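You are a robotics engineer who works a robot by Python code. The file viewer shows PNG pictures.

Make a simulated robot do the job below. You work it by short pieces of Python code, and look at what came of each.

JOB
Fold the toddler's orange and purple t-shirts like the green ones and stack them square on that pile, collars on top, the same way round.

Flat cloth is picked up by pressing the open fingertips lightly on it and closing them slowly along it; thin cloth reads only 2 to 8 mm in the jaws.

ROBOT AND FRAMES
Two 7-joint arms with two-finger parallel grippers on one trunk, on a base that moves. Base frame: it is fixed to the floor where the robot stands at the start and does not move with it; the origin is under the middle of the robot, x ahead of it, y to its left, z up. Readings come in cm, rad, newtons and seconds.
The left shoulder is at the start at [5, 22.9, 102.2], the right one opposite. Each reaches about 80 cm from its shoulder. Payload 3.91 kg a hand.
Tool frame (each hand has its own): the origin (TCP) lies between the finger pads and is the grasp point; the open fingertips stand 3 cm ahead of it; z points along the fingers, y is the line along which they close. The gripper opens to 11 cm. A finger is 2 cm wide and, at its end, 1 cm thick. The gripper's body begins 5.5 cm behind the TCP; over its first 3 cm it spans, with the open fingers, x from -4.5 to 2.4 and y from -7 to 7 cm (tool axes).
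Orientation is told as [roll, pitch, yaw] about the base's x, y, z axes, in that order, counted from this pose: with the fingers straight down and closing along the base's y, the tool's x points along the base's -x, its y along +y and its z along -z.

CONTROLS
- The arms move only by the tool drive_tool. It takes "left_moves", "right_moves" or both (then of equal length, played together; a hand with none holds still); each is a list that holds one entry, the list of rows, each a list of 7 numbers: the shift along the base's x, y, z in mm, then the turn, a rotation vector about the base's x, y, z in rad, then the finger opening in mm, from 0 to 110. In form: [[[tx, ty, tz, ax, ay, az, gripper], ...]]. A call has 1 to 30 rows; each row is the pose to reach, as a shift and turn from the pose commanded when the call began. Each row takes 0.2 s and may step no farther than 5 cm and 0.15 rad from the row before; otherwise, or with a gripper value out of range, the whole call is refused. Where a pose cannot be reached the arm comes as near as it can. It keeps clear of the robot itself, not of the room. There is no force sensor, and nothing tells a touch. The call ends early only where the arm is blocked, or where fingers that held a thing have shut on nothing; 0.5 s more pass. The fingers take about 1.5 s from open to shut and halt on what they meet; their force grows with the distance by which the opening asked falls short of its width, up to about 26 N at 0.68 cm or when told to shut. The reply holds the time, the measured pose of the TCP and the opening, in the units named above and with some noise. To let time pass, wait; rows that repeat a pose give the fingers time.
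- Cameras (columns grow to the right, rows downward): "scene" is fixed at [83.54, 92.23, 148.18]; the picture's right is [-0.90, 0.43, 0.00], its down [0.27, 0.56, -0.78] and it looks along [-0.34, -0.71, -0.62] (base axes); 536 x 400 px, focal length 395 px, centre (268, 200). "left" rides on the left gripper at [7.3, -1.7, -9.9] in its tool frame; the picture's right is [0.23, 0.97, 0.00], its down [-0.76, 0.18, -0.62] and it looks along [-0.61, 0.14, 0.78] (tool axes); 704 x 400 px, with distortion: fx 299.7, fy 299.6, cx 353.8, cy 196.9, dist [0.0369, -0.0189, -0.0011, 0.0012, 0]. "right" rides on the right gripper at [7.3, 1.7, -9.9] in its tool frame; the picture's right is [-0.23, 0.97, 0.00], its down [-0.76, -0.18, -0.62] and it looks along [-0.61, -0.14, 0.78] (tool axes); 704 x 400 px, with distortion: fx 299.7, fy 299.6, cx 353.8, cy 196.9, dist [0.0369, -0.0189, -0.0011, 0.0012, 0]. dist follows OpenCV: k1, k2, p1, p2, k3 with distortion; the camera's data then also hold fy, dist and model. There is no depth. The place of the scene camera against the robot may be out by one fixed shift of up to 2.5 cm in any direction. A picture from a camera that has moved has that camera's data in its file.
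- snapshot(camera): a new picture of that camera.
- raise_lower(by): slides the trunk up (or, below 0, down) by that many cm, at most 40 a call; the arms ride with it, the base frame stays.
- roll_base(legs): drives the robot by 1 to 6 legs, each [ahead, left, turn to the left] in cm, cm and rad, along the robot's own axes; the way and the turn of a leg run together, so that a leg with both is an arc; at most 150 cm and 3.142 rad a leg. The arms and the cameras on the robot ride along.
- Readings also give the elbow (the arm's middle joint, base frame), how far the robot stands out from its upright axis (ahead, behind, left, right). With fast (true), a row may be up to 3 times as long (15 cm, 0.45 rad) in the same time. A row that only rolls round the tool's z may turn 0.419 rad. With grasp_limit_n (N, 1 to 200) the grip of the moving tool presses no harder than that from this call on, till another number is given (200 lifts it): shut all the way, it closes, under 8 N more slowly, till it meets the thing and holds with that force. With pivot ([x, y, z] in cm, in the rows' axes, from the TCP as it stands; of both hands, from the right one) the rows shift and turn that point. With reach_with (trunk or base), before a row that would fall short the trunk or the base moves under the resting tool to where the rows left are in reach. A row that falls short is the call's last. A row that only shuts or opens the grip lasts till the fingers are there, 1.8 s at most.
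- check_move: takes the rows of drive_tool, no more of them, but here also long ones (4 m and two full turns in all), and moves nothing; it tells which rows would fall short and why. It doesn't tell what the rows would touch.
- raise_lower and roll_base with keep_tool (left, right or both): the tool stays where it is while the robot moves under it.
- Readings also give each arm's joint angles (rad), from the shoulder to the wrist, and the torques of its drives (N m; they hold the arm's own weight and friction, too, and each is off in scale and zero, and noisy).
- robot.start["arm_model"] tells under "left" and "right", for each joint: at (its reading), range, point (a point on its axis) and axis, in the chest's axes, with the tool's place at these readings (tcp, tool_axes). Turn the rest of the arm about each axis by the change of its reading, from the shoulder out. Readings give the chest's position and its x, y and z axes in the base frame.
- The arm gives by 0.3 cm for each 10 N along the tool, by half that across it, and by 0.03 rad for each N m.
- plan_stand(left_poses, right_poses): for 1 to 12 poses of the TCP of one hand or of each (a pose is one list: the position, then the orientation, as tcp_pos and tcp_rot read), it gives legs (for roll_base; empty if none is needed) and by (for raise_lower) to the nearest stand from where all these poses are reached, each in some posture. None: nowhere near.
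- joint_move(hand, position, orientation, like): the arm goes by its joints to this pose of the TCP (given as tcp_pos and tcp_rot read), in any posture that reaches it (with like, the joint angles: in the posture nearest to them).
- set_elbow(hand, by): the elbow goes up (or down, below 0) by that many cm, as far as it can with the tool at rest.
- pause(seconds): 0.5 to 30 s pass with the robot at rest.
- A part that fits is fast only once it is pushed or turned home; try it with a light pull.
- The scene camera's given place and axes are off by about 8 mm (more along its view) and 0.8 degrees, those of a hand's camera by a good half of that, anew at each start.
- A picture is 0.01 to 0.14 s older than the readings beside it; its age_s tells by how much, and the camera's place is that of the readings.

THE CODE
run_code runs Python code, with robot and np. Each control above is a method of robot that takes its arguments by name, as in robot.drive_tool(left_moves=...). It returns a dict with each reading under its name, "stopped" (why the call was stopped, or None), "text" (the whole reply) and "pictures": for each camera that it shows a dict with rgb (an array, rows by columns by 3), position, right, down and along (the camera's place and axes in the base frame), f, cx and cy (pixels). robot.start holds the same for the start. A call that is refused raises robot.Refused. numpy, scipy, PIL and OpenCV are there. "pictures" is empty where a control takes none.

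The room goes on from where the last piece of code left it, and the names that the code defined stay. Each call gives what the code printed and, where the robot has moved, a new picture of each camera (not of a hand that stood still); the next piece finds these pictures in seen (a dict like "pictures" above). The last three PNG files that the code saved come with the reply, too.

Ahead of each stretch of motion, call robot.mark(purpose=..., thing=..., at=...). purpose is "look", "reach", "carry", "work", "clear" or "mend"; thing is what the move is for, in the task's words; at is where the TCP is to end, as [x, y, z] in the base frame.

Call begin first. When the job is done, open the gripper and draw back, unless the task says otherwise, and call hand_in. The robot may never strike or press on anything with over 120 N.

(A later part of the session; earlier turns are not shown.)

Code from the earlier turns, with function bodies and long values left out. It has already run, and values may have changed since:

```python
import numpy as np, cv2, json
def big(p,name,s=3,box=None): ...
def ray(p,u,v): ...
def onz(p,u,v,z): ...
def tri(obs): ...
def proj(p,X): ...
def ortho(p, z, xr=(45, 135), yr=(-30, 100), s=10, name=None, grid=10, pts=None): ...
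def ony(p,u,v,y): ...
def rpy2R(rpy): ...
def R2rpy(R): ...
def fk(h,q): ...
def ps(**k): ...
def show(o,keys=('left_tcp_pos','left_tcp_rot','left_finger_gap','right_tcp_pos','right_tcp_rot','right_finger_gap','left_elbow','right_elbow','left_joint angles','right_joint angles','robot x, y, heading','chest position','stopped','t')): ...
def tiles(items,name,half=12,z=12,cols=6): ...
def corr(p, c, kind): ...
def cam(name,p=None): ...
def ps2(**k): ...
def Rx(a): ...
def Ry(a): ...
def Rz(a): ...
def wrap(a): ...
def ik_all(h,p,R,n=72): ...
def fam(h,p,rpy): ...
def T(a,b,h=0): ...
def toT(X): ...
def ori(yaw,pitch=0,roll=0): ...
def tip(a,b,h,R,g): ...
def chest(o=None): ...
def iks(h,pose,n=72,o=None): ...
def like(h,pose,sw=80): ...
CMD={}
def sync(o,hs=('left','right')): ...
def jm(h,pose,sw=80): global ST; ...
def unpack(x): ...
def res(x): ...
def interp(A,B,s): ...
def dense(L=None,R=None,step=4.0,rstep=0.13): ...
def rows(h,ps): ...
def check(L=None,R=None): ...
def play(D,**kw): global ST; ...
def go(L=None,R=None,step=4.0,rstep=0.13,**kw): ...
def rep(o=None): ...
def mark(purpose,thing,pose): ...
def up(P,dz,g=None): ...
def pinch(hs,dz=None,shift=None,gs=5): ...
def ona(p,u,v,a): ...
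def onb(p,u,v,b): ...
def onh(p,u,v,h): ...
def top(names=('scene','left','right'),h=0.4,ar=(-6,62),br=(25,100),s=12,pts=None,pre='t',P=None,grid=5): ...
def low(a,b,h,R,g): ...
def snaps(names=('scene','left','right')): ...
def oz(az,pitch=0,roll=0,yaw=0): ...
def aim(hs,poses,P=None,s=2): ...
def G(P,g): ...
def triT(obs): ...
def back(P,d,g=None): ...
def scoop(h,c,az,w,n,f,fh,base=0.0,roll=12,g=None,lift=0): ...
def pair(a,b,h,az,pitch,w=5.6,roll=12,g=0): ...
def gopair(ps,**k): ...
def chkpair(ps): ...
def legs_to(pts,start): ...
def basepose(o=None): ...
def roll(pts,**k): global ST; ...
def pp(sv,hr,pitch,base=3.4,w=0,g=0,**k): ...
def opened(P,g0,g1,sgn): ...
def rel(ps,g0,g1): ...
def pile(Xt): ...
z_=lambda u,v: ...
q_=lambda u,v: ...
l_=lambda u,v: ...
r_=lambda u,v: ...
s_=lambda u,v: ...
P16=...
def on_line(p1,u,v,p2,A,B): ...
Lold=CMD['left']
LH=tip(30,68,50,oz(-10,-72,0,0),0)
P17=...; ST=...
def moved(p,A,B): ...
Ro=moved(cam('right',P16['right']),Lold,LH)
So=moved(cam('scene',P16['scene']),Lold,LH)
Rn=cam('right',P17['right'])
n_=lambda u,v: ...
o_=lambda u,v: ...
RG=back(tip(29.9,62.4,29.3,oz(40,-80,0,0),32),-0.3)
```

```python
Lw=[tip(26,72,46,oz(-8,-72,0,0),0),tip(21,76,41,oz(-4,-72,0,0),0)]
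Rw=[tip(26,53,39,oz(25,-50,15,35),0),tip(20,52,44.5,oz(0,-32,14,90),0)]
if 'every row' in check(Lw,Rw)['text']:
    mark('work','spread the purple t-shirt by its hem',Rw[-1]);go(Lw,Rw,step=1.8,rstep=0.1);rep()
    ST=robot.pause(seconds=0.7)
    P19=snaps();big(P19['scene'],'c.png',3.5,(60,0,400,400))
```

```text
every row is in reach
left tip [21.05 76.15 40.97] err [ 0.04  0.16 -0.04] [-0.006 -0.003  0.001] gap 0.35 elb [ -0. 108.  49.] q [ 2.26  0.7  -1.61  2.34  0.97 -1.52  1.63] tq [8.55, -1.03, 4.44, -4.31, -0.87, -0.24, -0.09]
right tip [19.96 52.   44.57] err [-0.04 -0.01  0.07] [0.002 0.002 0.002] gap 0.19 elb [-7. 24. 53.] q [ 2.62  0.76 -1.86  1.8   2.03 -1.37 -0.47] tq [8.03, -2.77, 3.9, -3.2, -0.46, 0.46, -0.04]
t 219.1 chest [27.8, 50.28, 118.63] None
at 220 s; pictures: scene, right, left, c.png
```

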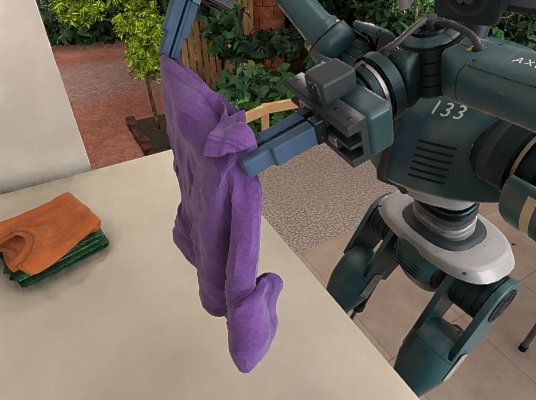

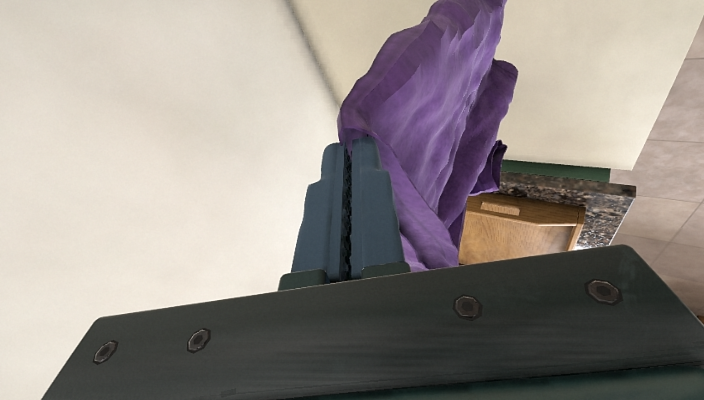

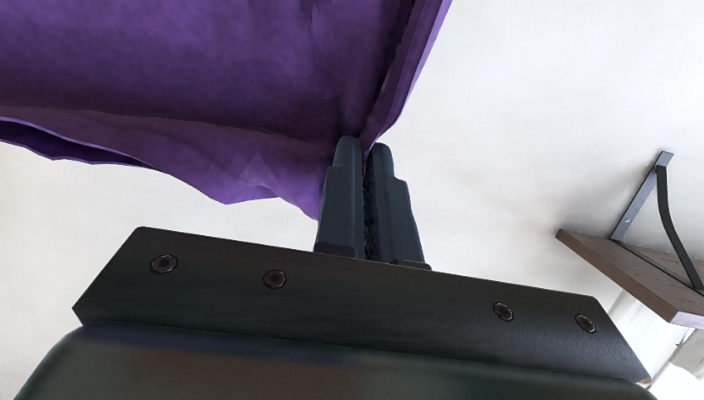

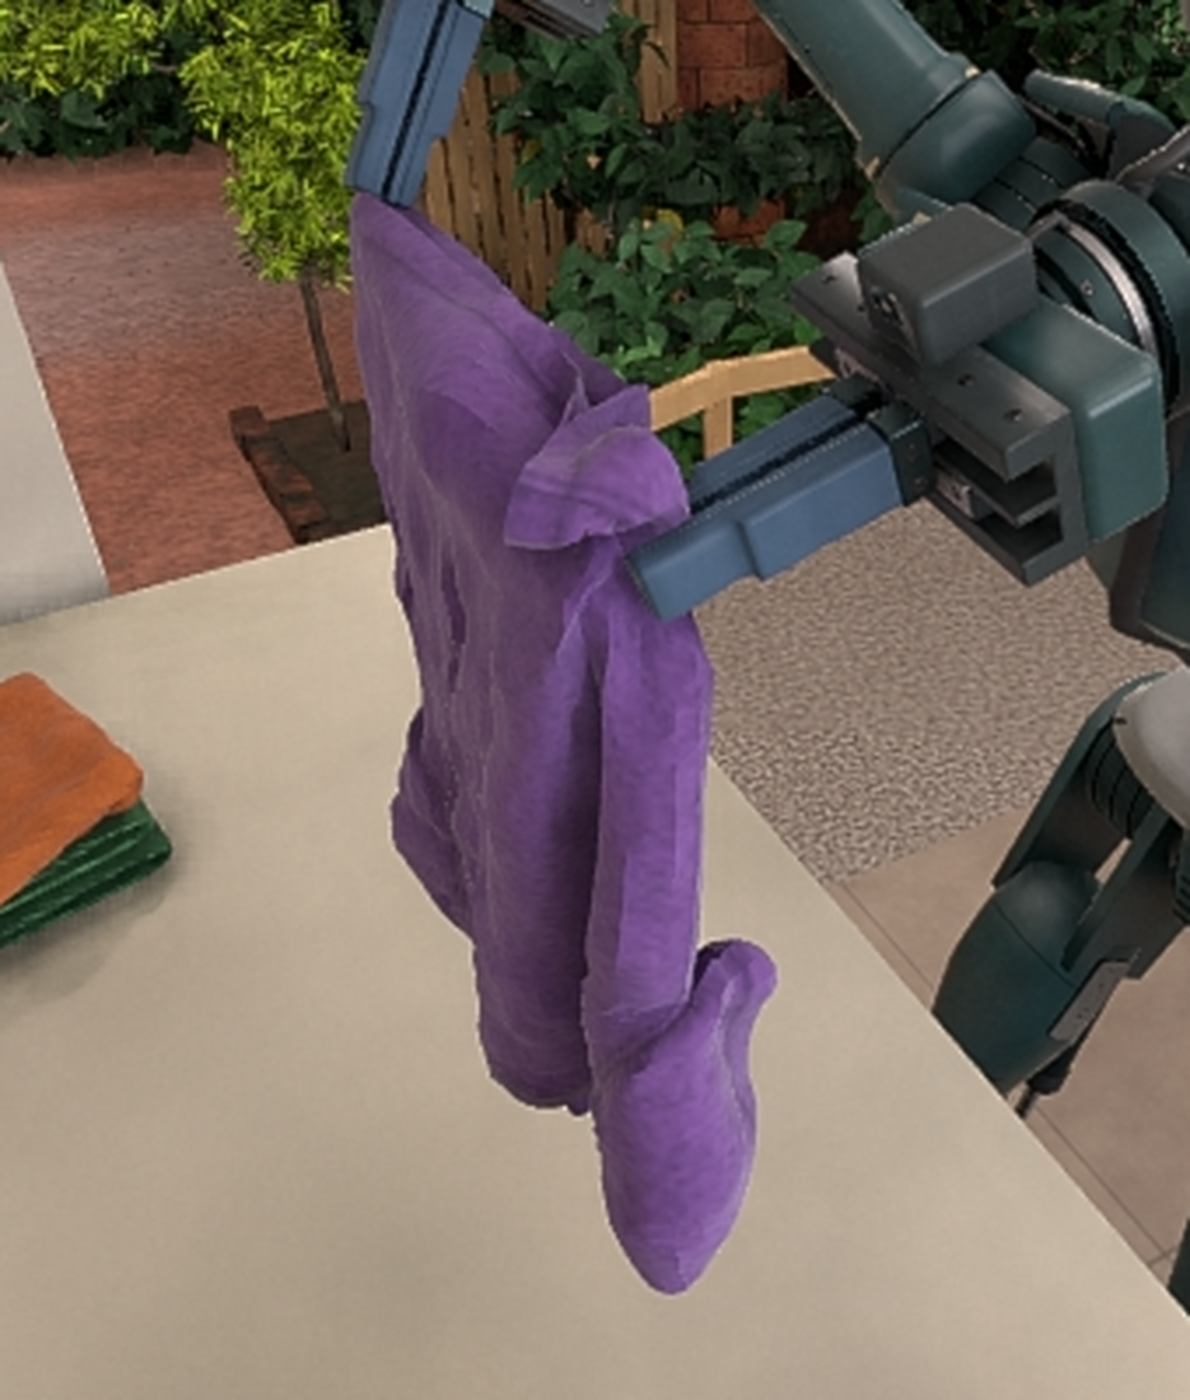

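```python
s=cam('scene',P19['scene']);Rr=cam('right',P19['right'])
for b in(63,66,69): print('collar',onb(s,220,317,b))
for b in(76,79): print('sleeve L',onb(s,252,369,b))
print('sleeve R',onb(s,173,238,48))
def lay(a,h,pL,azL,pR): 
    return tip(a,76,h,oz(azL,pL,0,0),0),None
pathL=[(13,39,-56,-22),(7.5,36,-45,-32),(8.5,32,-44,-32),(15,26.5,-44,-28),(25,17.5,-44,-20),(34,8.5,-44,-14),(39.5,3.5,-44,-12)]
pathR=[(12,42.5,-28),(6.8,39.5,-24),(8,35.5,-22),(15.5,30,-20),(26.5,20.5,-18),(36.5,10.5,-20),(43,4.2,-24)]
Lw=[tip(a,76,h,oz(az,p,0,0),0) for a,h,p,az in pathL];Rw=[tip(a,52,h,oz(0,p,12,90),0) for a,h,p in pathR]
o=check(Lw,Rw)
```

```text
collar [20.5 63.   1.2]
collar [21.4 66.   5.6]
collar [22.4 69.  10. ]
sleeve L [20.6 76.   4.3]
sleeve L [21.9 79.  10.3]
sleeve R [23.  48.   9.4]
left hand would fall short: row 3 (row 3: joint 4 at its end (1 is at the shoulder); short by 1.1 cm and 0.0 rad; another posture of the arm reaches the last pose; with reach_with the robot looks for a place from which the rows are in reach)
at 222 s; pictures: scene
```

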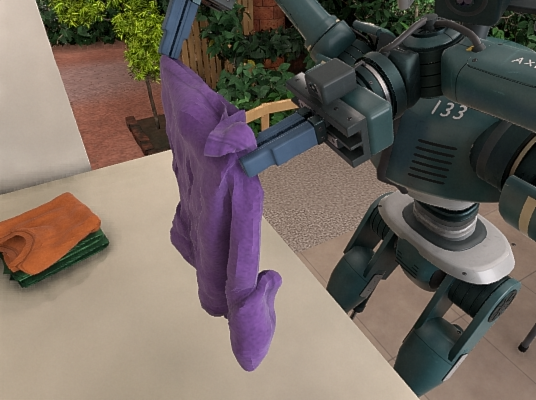

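```python
pathL=[(13,40.5,-52,-22),(7,38,-36,-30),(8,34.5,-34,-30),(15,28.5,-38,-26),(25,19,-42,-20),(34,9.5,-44,-14),(40,3.5,-44,-12)]
pathR=[(12,44,-28),(6.3,41.5,-24),(7.5,38,-22),(15.3,32,-20),(26.3,22,-18),(36.3,11.5,-20),(43.5,4.0,-24)]
Lw=[tip(a,76,h,oz(az,p,0,0),0) for a,h,p,az in pathL];Rw=[tip(a,52,h,oz(0,p,12,90),0) for a,h,p in pathR]
if 'every row' in check(Lw,Rw)['text']:
    mark('work','lay the purple t-shirt face down',Rw[-1]);go(Lw,Rw,step=[1.6,1.2,1.5,2.4,2.6,2.6,2.0],rstep=0.1);rep()
    P20=snaps();top(('scene',),P=P20,ar=(-3,56),br=(35,92),s=16)
```

```text
every row is in reach
left tip [40.06 76.04  3.49] err [ 0.05  0.05 -0.02] [-0.    -0.002 -0.001] gap 0.35 elb [  9. 102.  30.] q [ 1.48  0.48 -1.87  1.48  0.74 -0.8   1.24] tq [14.98, 1.08, 6.17, -0.26, -0.55, 0.1, -0.01]
right tip [43.47 52.17  4.01] err [-0.03  0.17  0.02] [-0.001  0.004  0.   ] gap 0.19 elb [10. 33. 32.] q [ 1.57  0.4  -1.92  1.03  1.66 -0.82 -0.87] tq [16.56, 0.52, 4.87, -1.05, -0.22, 0.5, -0.01]
t 230.4 chest [27.76, 50.28, 118.65] None
at 231 s; pictures: scene, right, left, tscene.png
```

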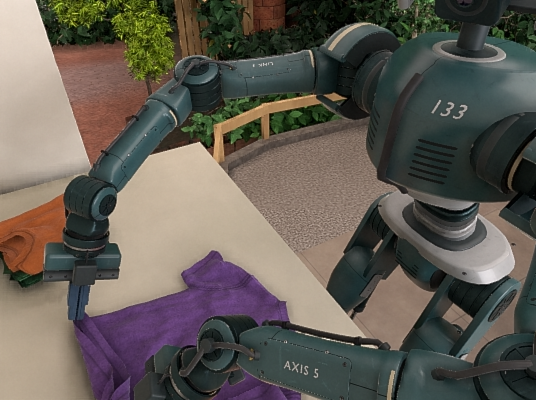

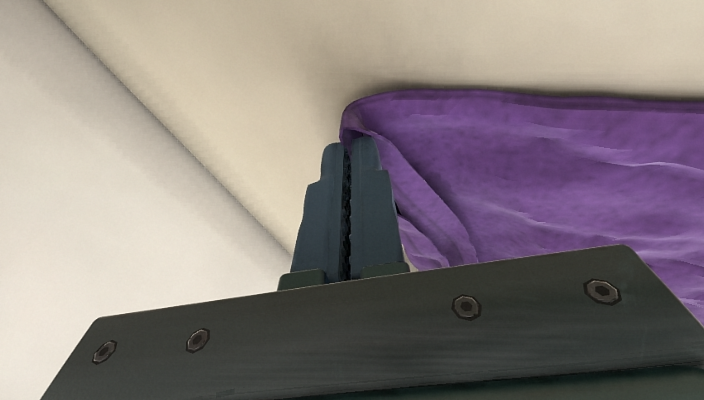

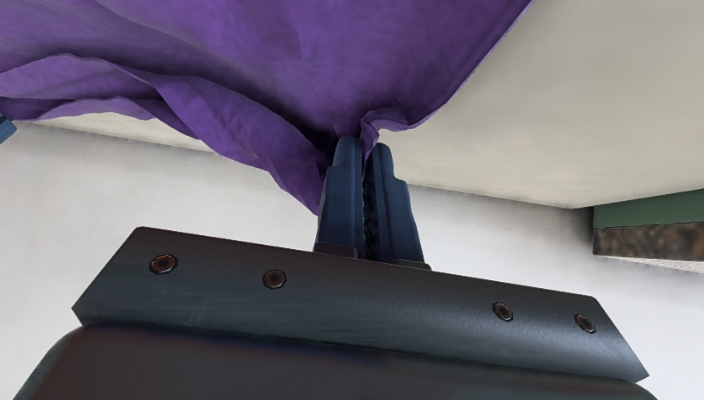

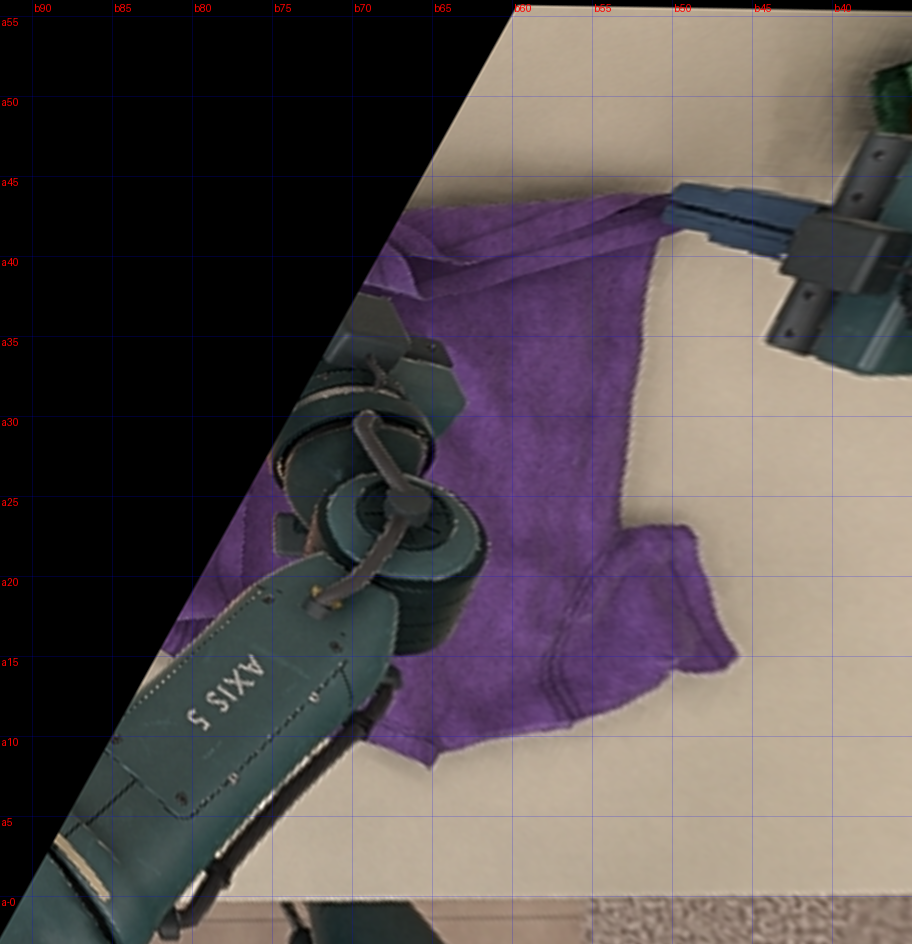

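```python
Lw=[low(41,76.5,1.3,oz(-10,-42,0,0),0)];Rw=[tip(44.6,52,1.6,oz(0,-26,10,90),0)]
Lw+=[G(Lw[0],20),G(Lw[0],34),G(Lw[0],34),low(47.5,76.5,1.1,oz(-6,-42,0,0),40),low(48,77,6,oz(-6,-42,0,0),40),tip(30,80,24,oz(-3,-2,0,0),60)]
Rw+=[G(Rw[0],14),G(Rw[0],18),G(Rw[0],18),tip(47.3,52,1.7,oz(0,-32,10,90),20),tip(47.5,51,6,oz(0,-32,10,85),26),tip(15,60,24,oz(0,6,0,0),60)]
if 'every row' in check(Lw,Rw)['text']:
    mark('clear','purple t-shirt',Lw[-1]);go(Lw,Rw,step=[1,1,1,1,1,2.5,4],rstep=0.145);rep()
    P21=snaps();top(P=P21,ar=(0,56),br=(38,95),s=16)
```

```text
every row is in reach
left tip [30.06 80.16 24.02] err [0.05 0.17 0.02] [-0.001 -0.001  0.   ] gap 5.86 elb [  8. 101.  41.] q [ 1.87  0.44 -1.63  1.27  1.79 -1.69  0.78] tq [14.3, -0.37, 5.45, -1.87, -0.05, 0.03, -0.11]
right tip [15.02 60.01 24.06] err [0.02 0.01 0.06] [ 0.001 -0.001 -0.003] gap 5.97 elb [ 5. 33. 48.] q [ 2.16  0.42 -1.87  1.74  2.19 -1.49  1.2 ] tq [11.22, 0.22, 5.05, -2.95, 0.12, -0.15, -0.01]
t 237.5 chest [27.8, 50.27, 118.62] None
at 238 s; pictures: scene, right, left, tscene.png, tleft.png, tright.png
```

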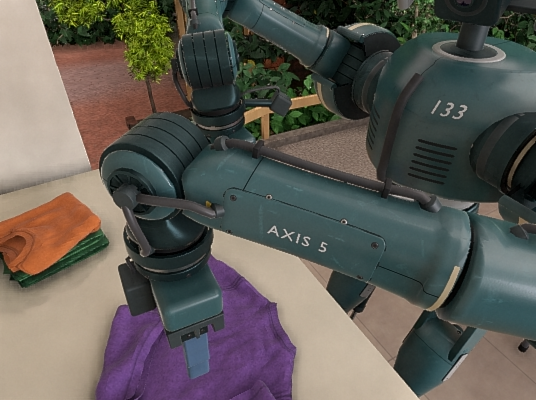

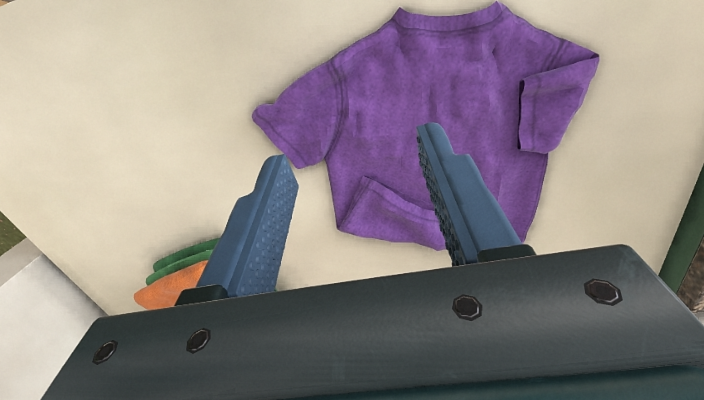

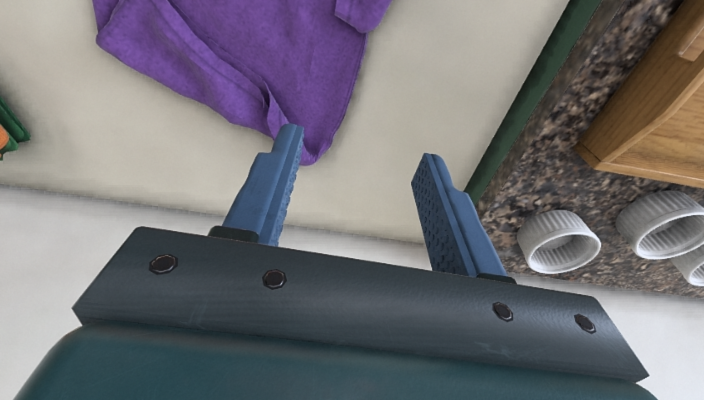

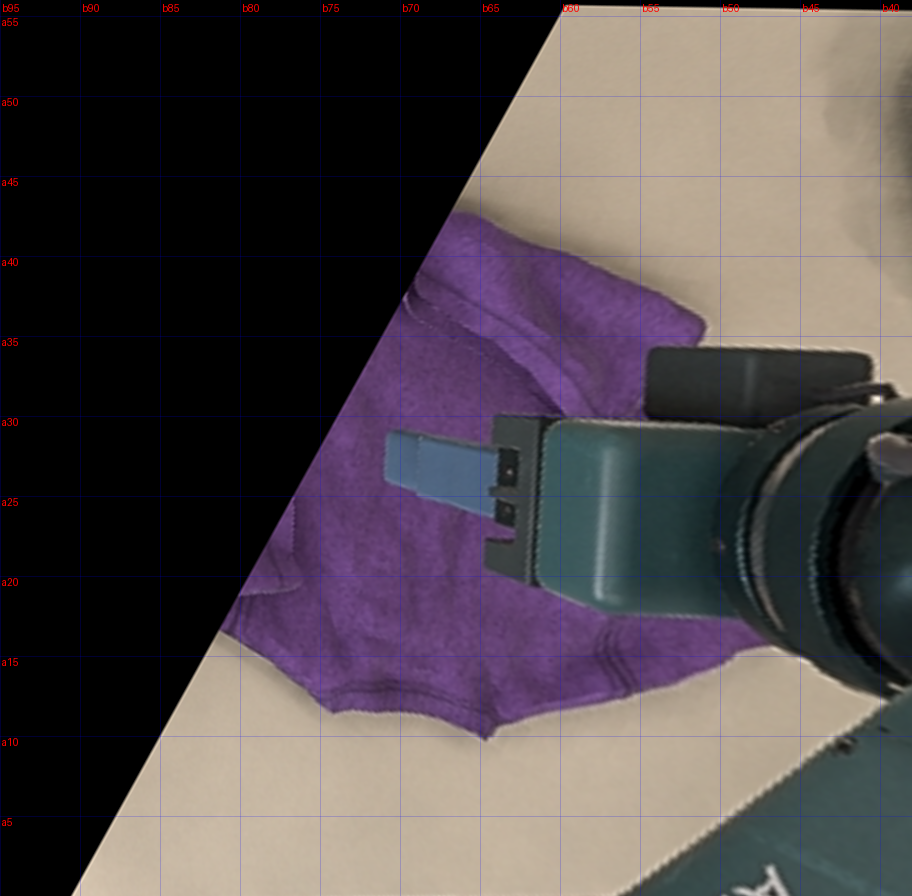

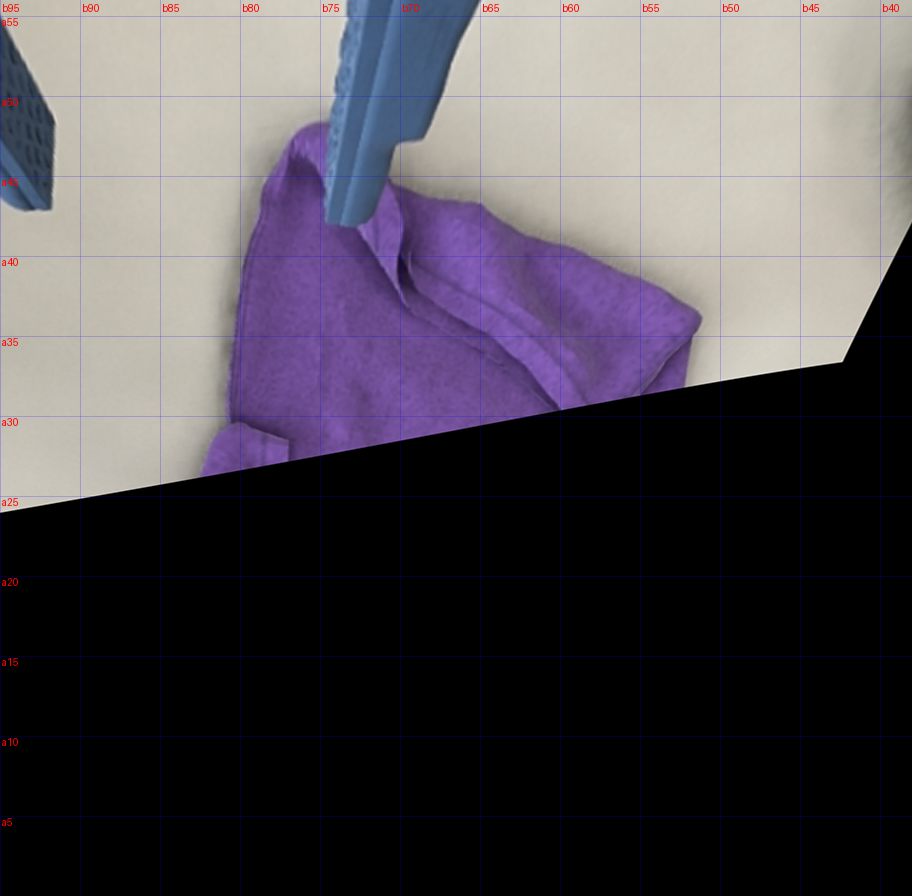

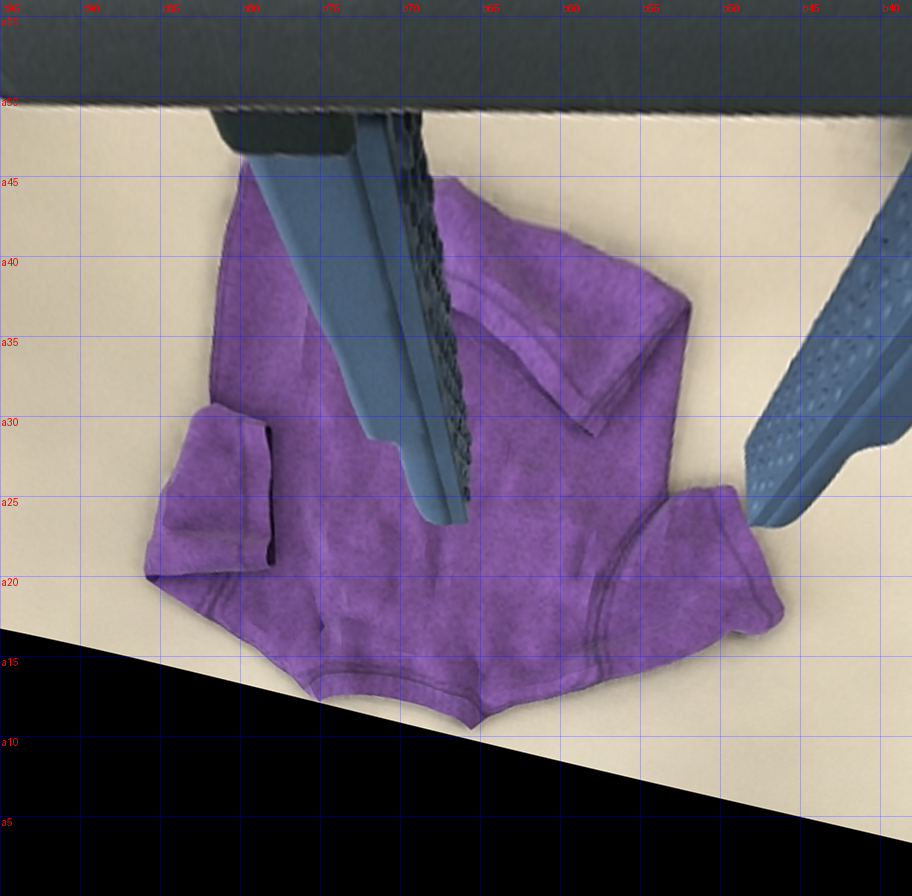

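```python
big(P21['left'],'a.png',4.5,(80,0,400,180));big(P21['right'],'b.png',4,(240,0,610,260))
L=cam('left',P21['left']);Rr=cam('right',P21['right']);s=cam('scene',P21['scene'])
print(onh(Rr,368,177,0.8),onh(Rr,368,177,1.5))
```

```text
[28.9 58.5  0.8] [28.5 58.5  1.5]
at 238 s; pictures: a.png, b.png
```

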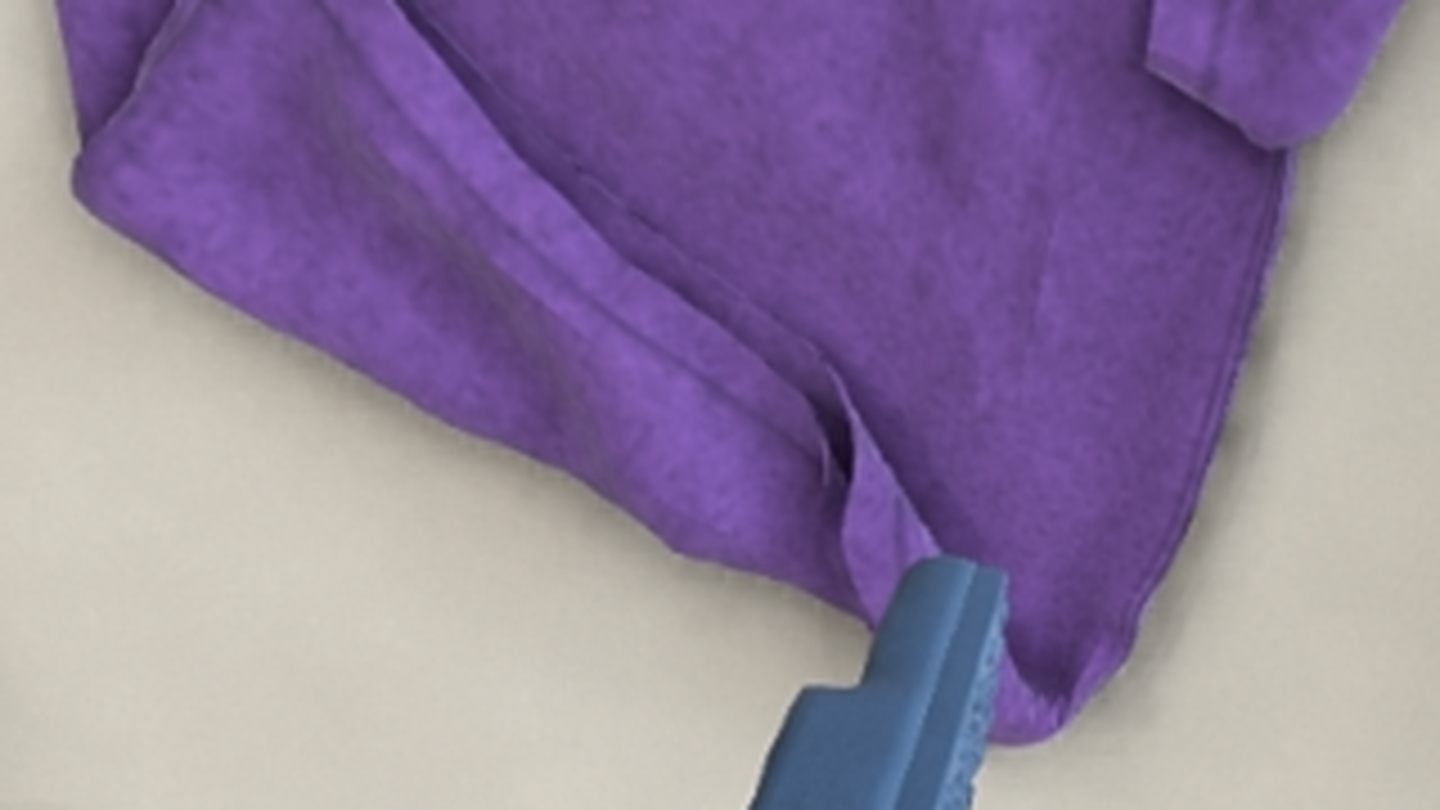

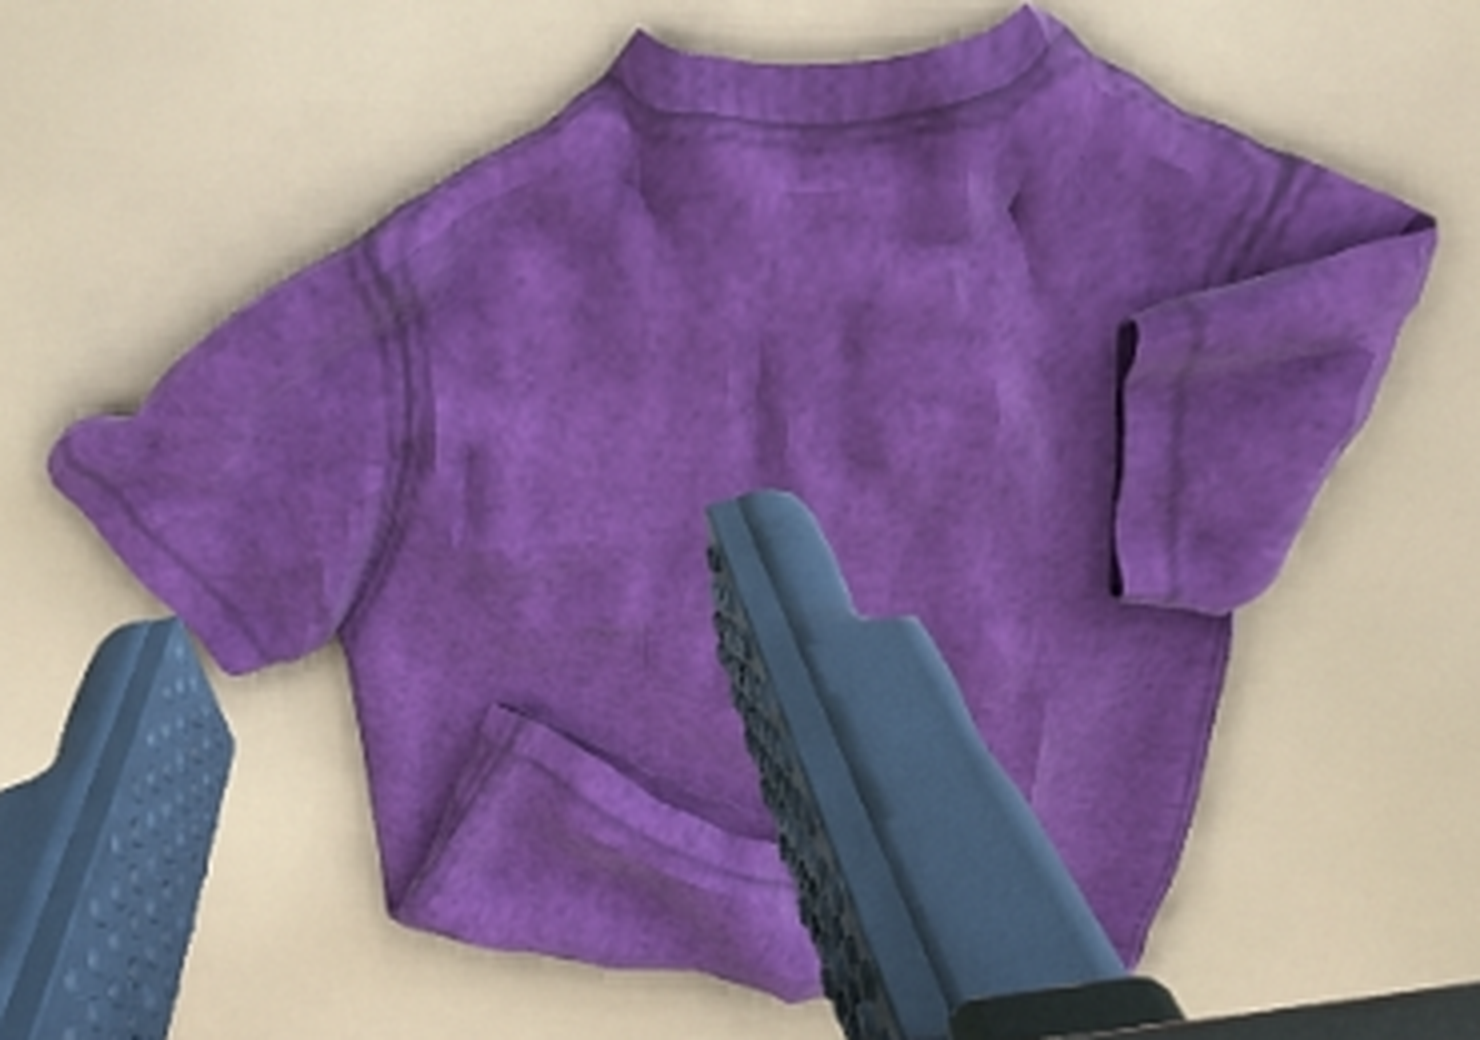

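```python
CR=low(29.9,58.1,0.75,oz(3,-3,12,90),40);CLh=tip(43,78,7,oz(-8,-28,0,0),45)
if 'every row' in check([CLh],[up(CR,3)])['text']:
    mark('mend','folded-over hem corner of the purple t-shirt',CR);go([CLh],[up(CR,3)],step=3,rstep=0.145);rep()
    P22=aim(('right',),(CR,));P22.update(snaps(('left','scene')));big(P22['left'],'a.png',3,(100,0,560,220))
```

```text
every row is in reach
left tip [43.06 78.12  6.98] err [ 0.05  0.11 -0.02] [ 0.004 -0.001  0.003] gap 4.4 elb [10. 98. 32.] q [ 1.57  0.36 -1.78  1.13  1.33 -1.    0.75] tq [16.78, 0.06, 5.49, -0.96, -0.27, 0.32, -0.02]
right tip [29.84 58.16  4.07] err [-0.06  0.06  0.  ] [-0.001  0.001  0.001] gap 3.97 elb [ 9. 32. 33.] q [ 1.62  0.44 -1.87  1.36  1.79 -1.12 -0.76] tq [15.29, 0.36, 5.78, -0.16, -0.01, 0.22, 0.04]
t 240.5 chest [27.77, 50.31, 118.37] None
at 241 s; pictures: scene, right, left, aim_right.png, a.png
```

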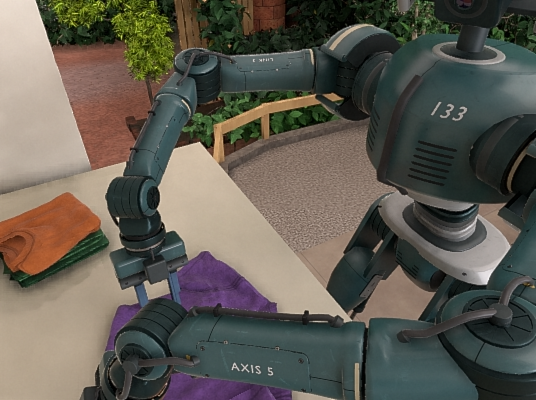

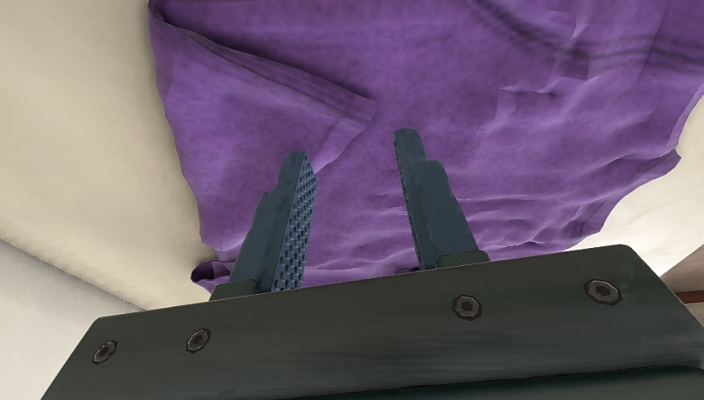

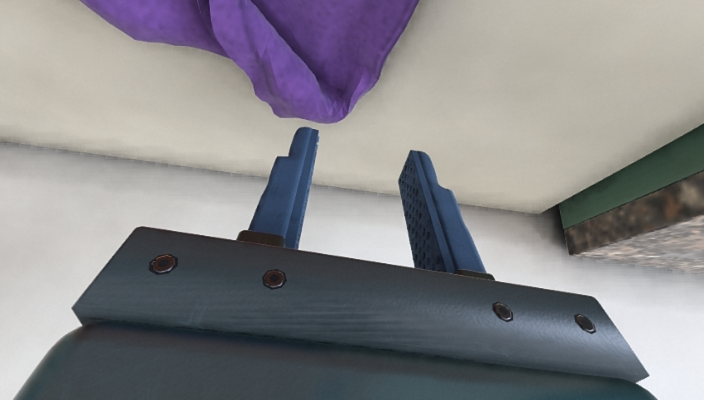

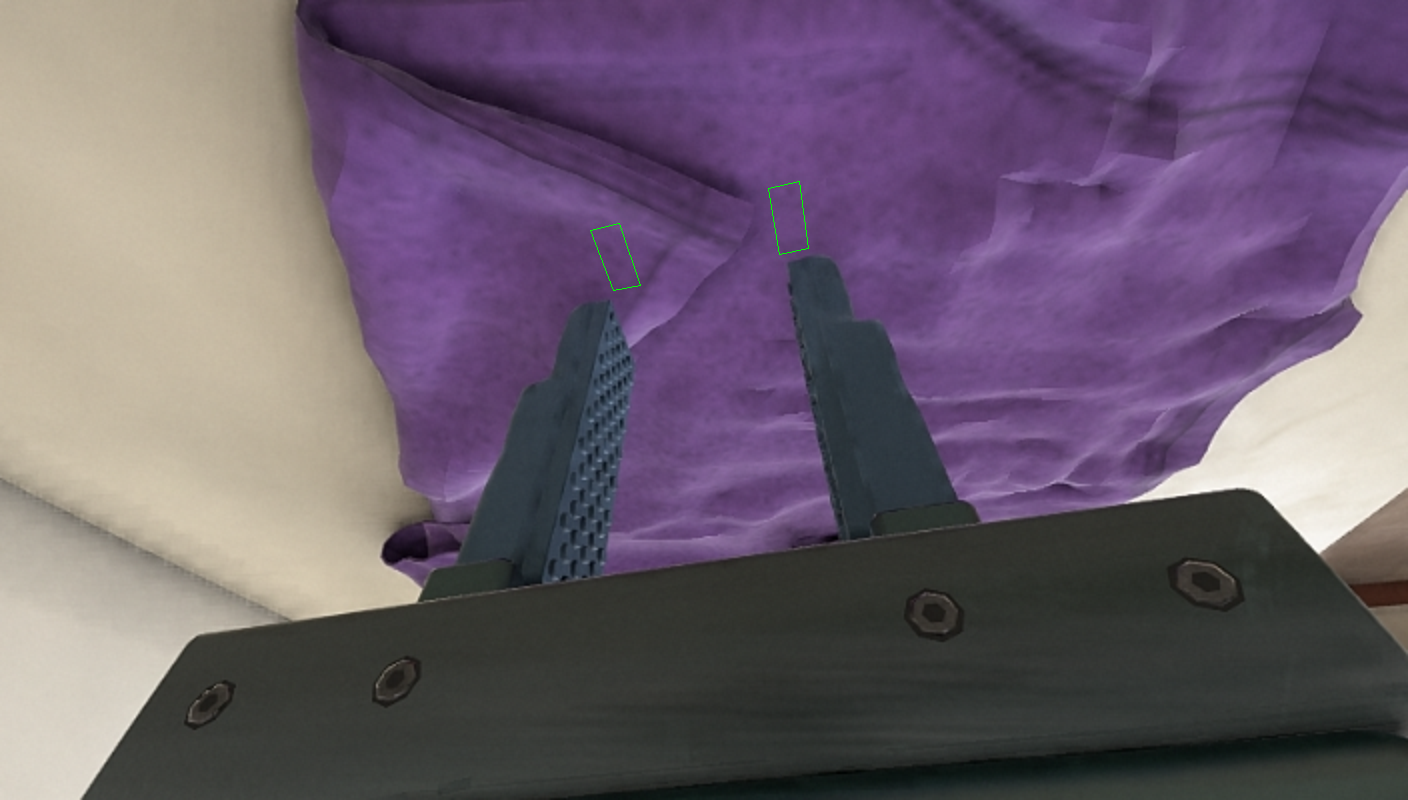

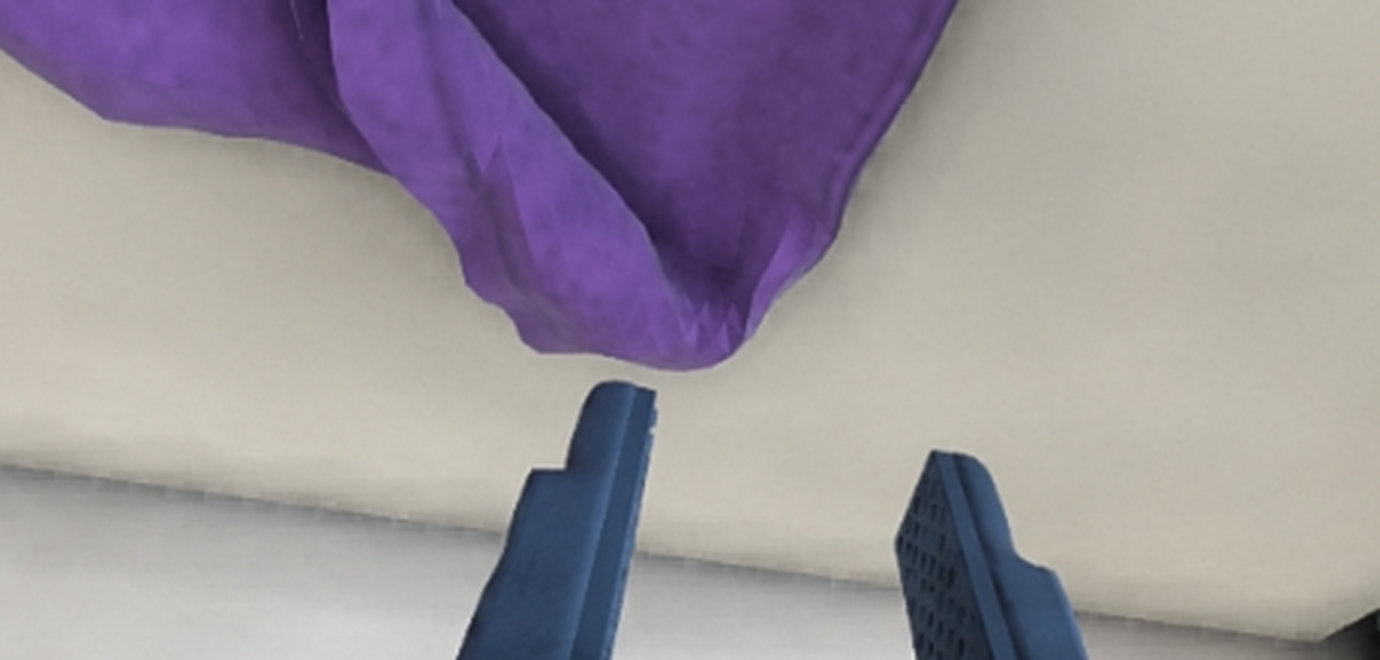

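```python
P=snaps()
rep()
top(['left','right','scene'],P=P,h=0.5,ar=(0,60),br=(38,98),s=14)
```

```text
left tip [43.06 78.12  6.98] err [ 0.05  0.11 -0.02] [ 0.004 -0.001  0.003] gap 4.4 elb [10. 98. 32.] q [ 1.57  0.36 -1.78  1.13  1.33 -1.    0.75] tq [16.78, 0.06, 5.49, -0.96, -0.27, 0.32, -0.02]
right tip [29.84 58.16  4.07] err [-0.06  0.06  0.  ] [-0.001  0.001  0.001] gap 3.97 elb [ 9. 32. 33.] q [ 1.62  0.44 -1.87  1.36  1.79 -1.12 -0.76] tq [15.29, 0.36, 5.78, -0.16, -0.01, 0.22, 0.04]
t 240.5 chest [27.77, 50.31, 118.37] None
at 241 s; pictures: tleft.png, tright.png, tscene.png
```

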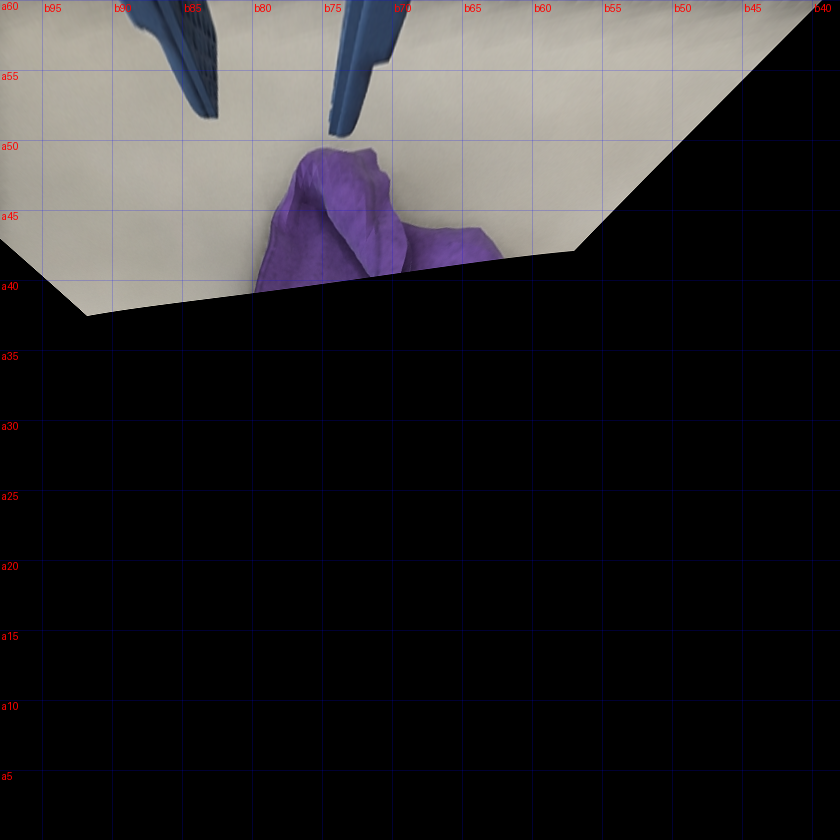

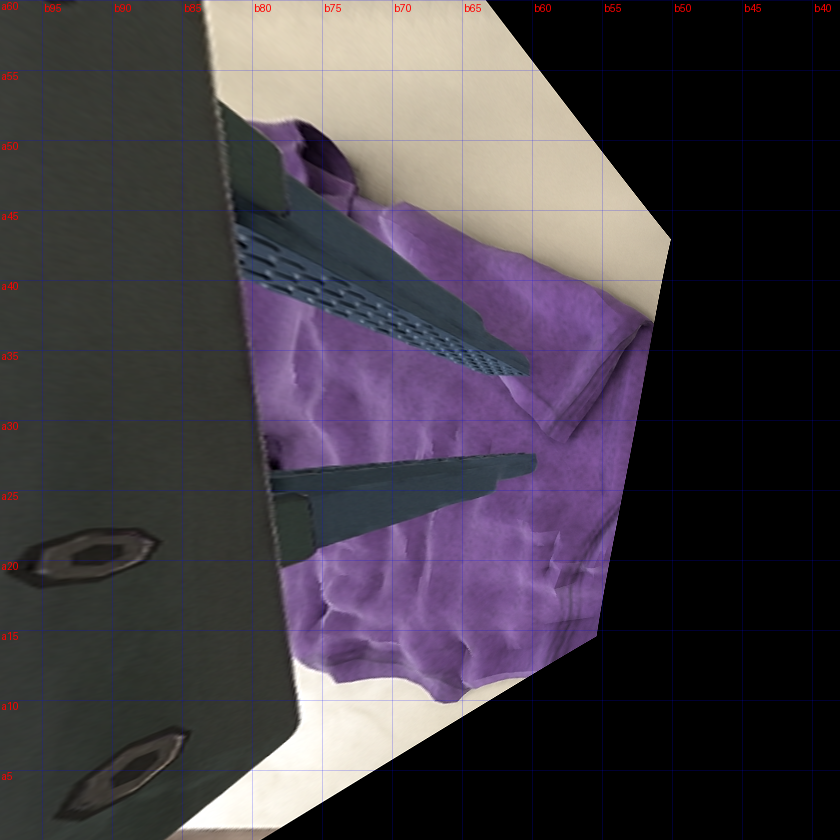

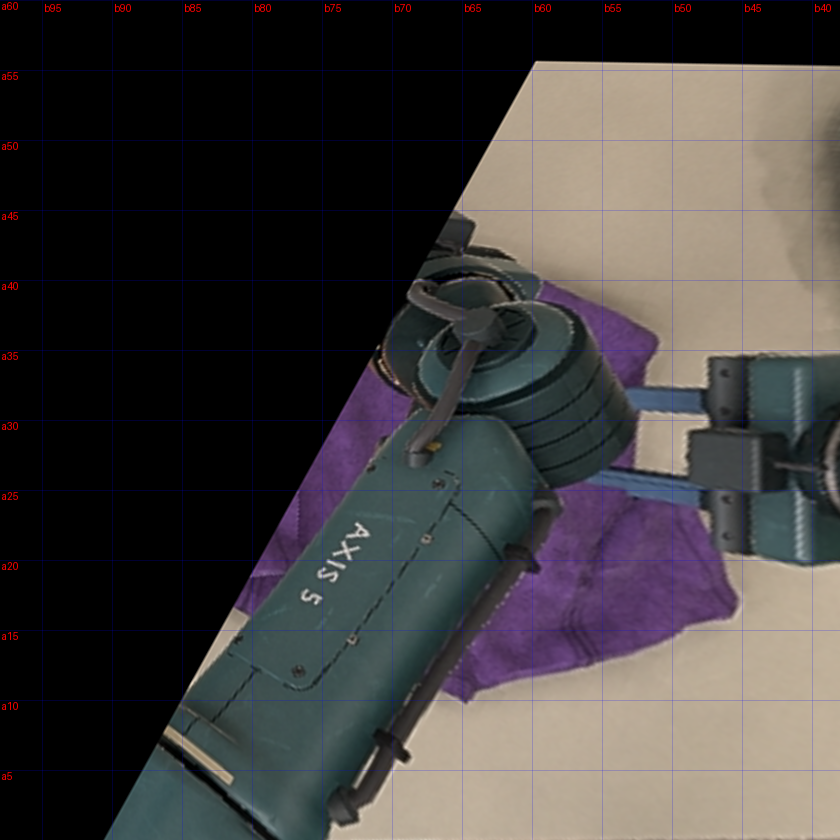

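```python
aim(['right'],[CR],P=P)
big(P['left'],'l.png',2); big(P['scene'],'s.png',2)
print(CR, CMD['right'])
```

```text
(array([82.576, 44.652, 89.997]), array([[ 0.11 , -0.994,  0.029],
       [-0.972, -0.101,  0.212],
       [-0.208, -0.051, -0.977]]), 40) (array([82.576, 44.652, 92.997]), array([[ 0.11 , -0.994,  0.029],
       [-0.972, -0.101,  0.212],
       [-0.208, -0.051, -0.977]]), 40.0)
at 241 s; pictures: aim_right.png, l.png, s.png
```

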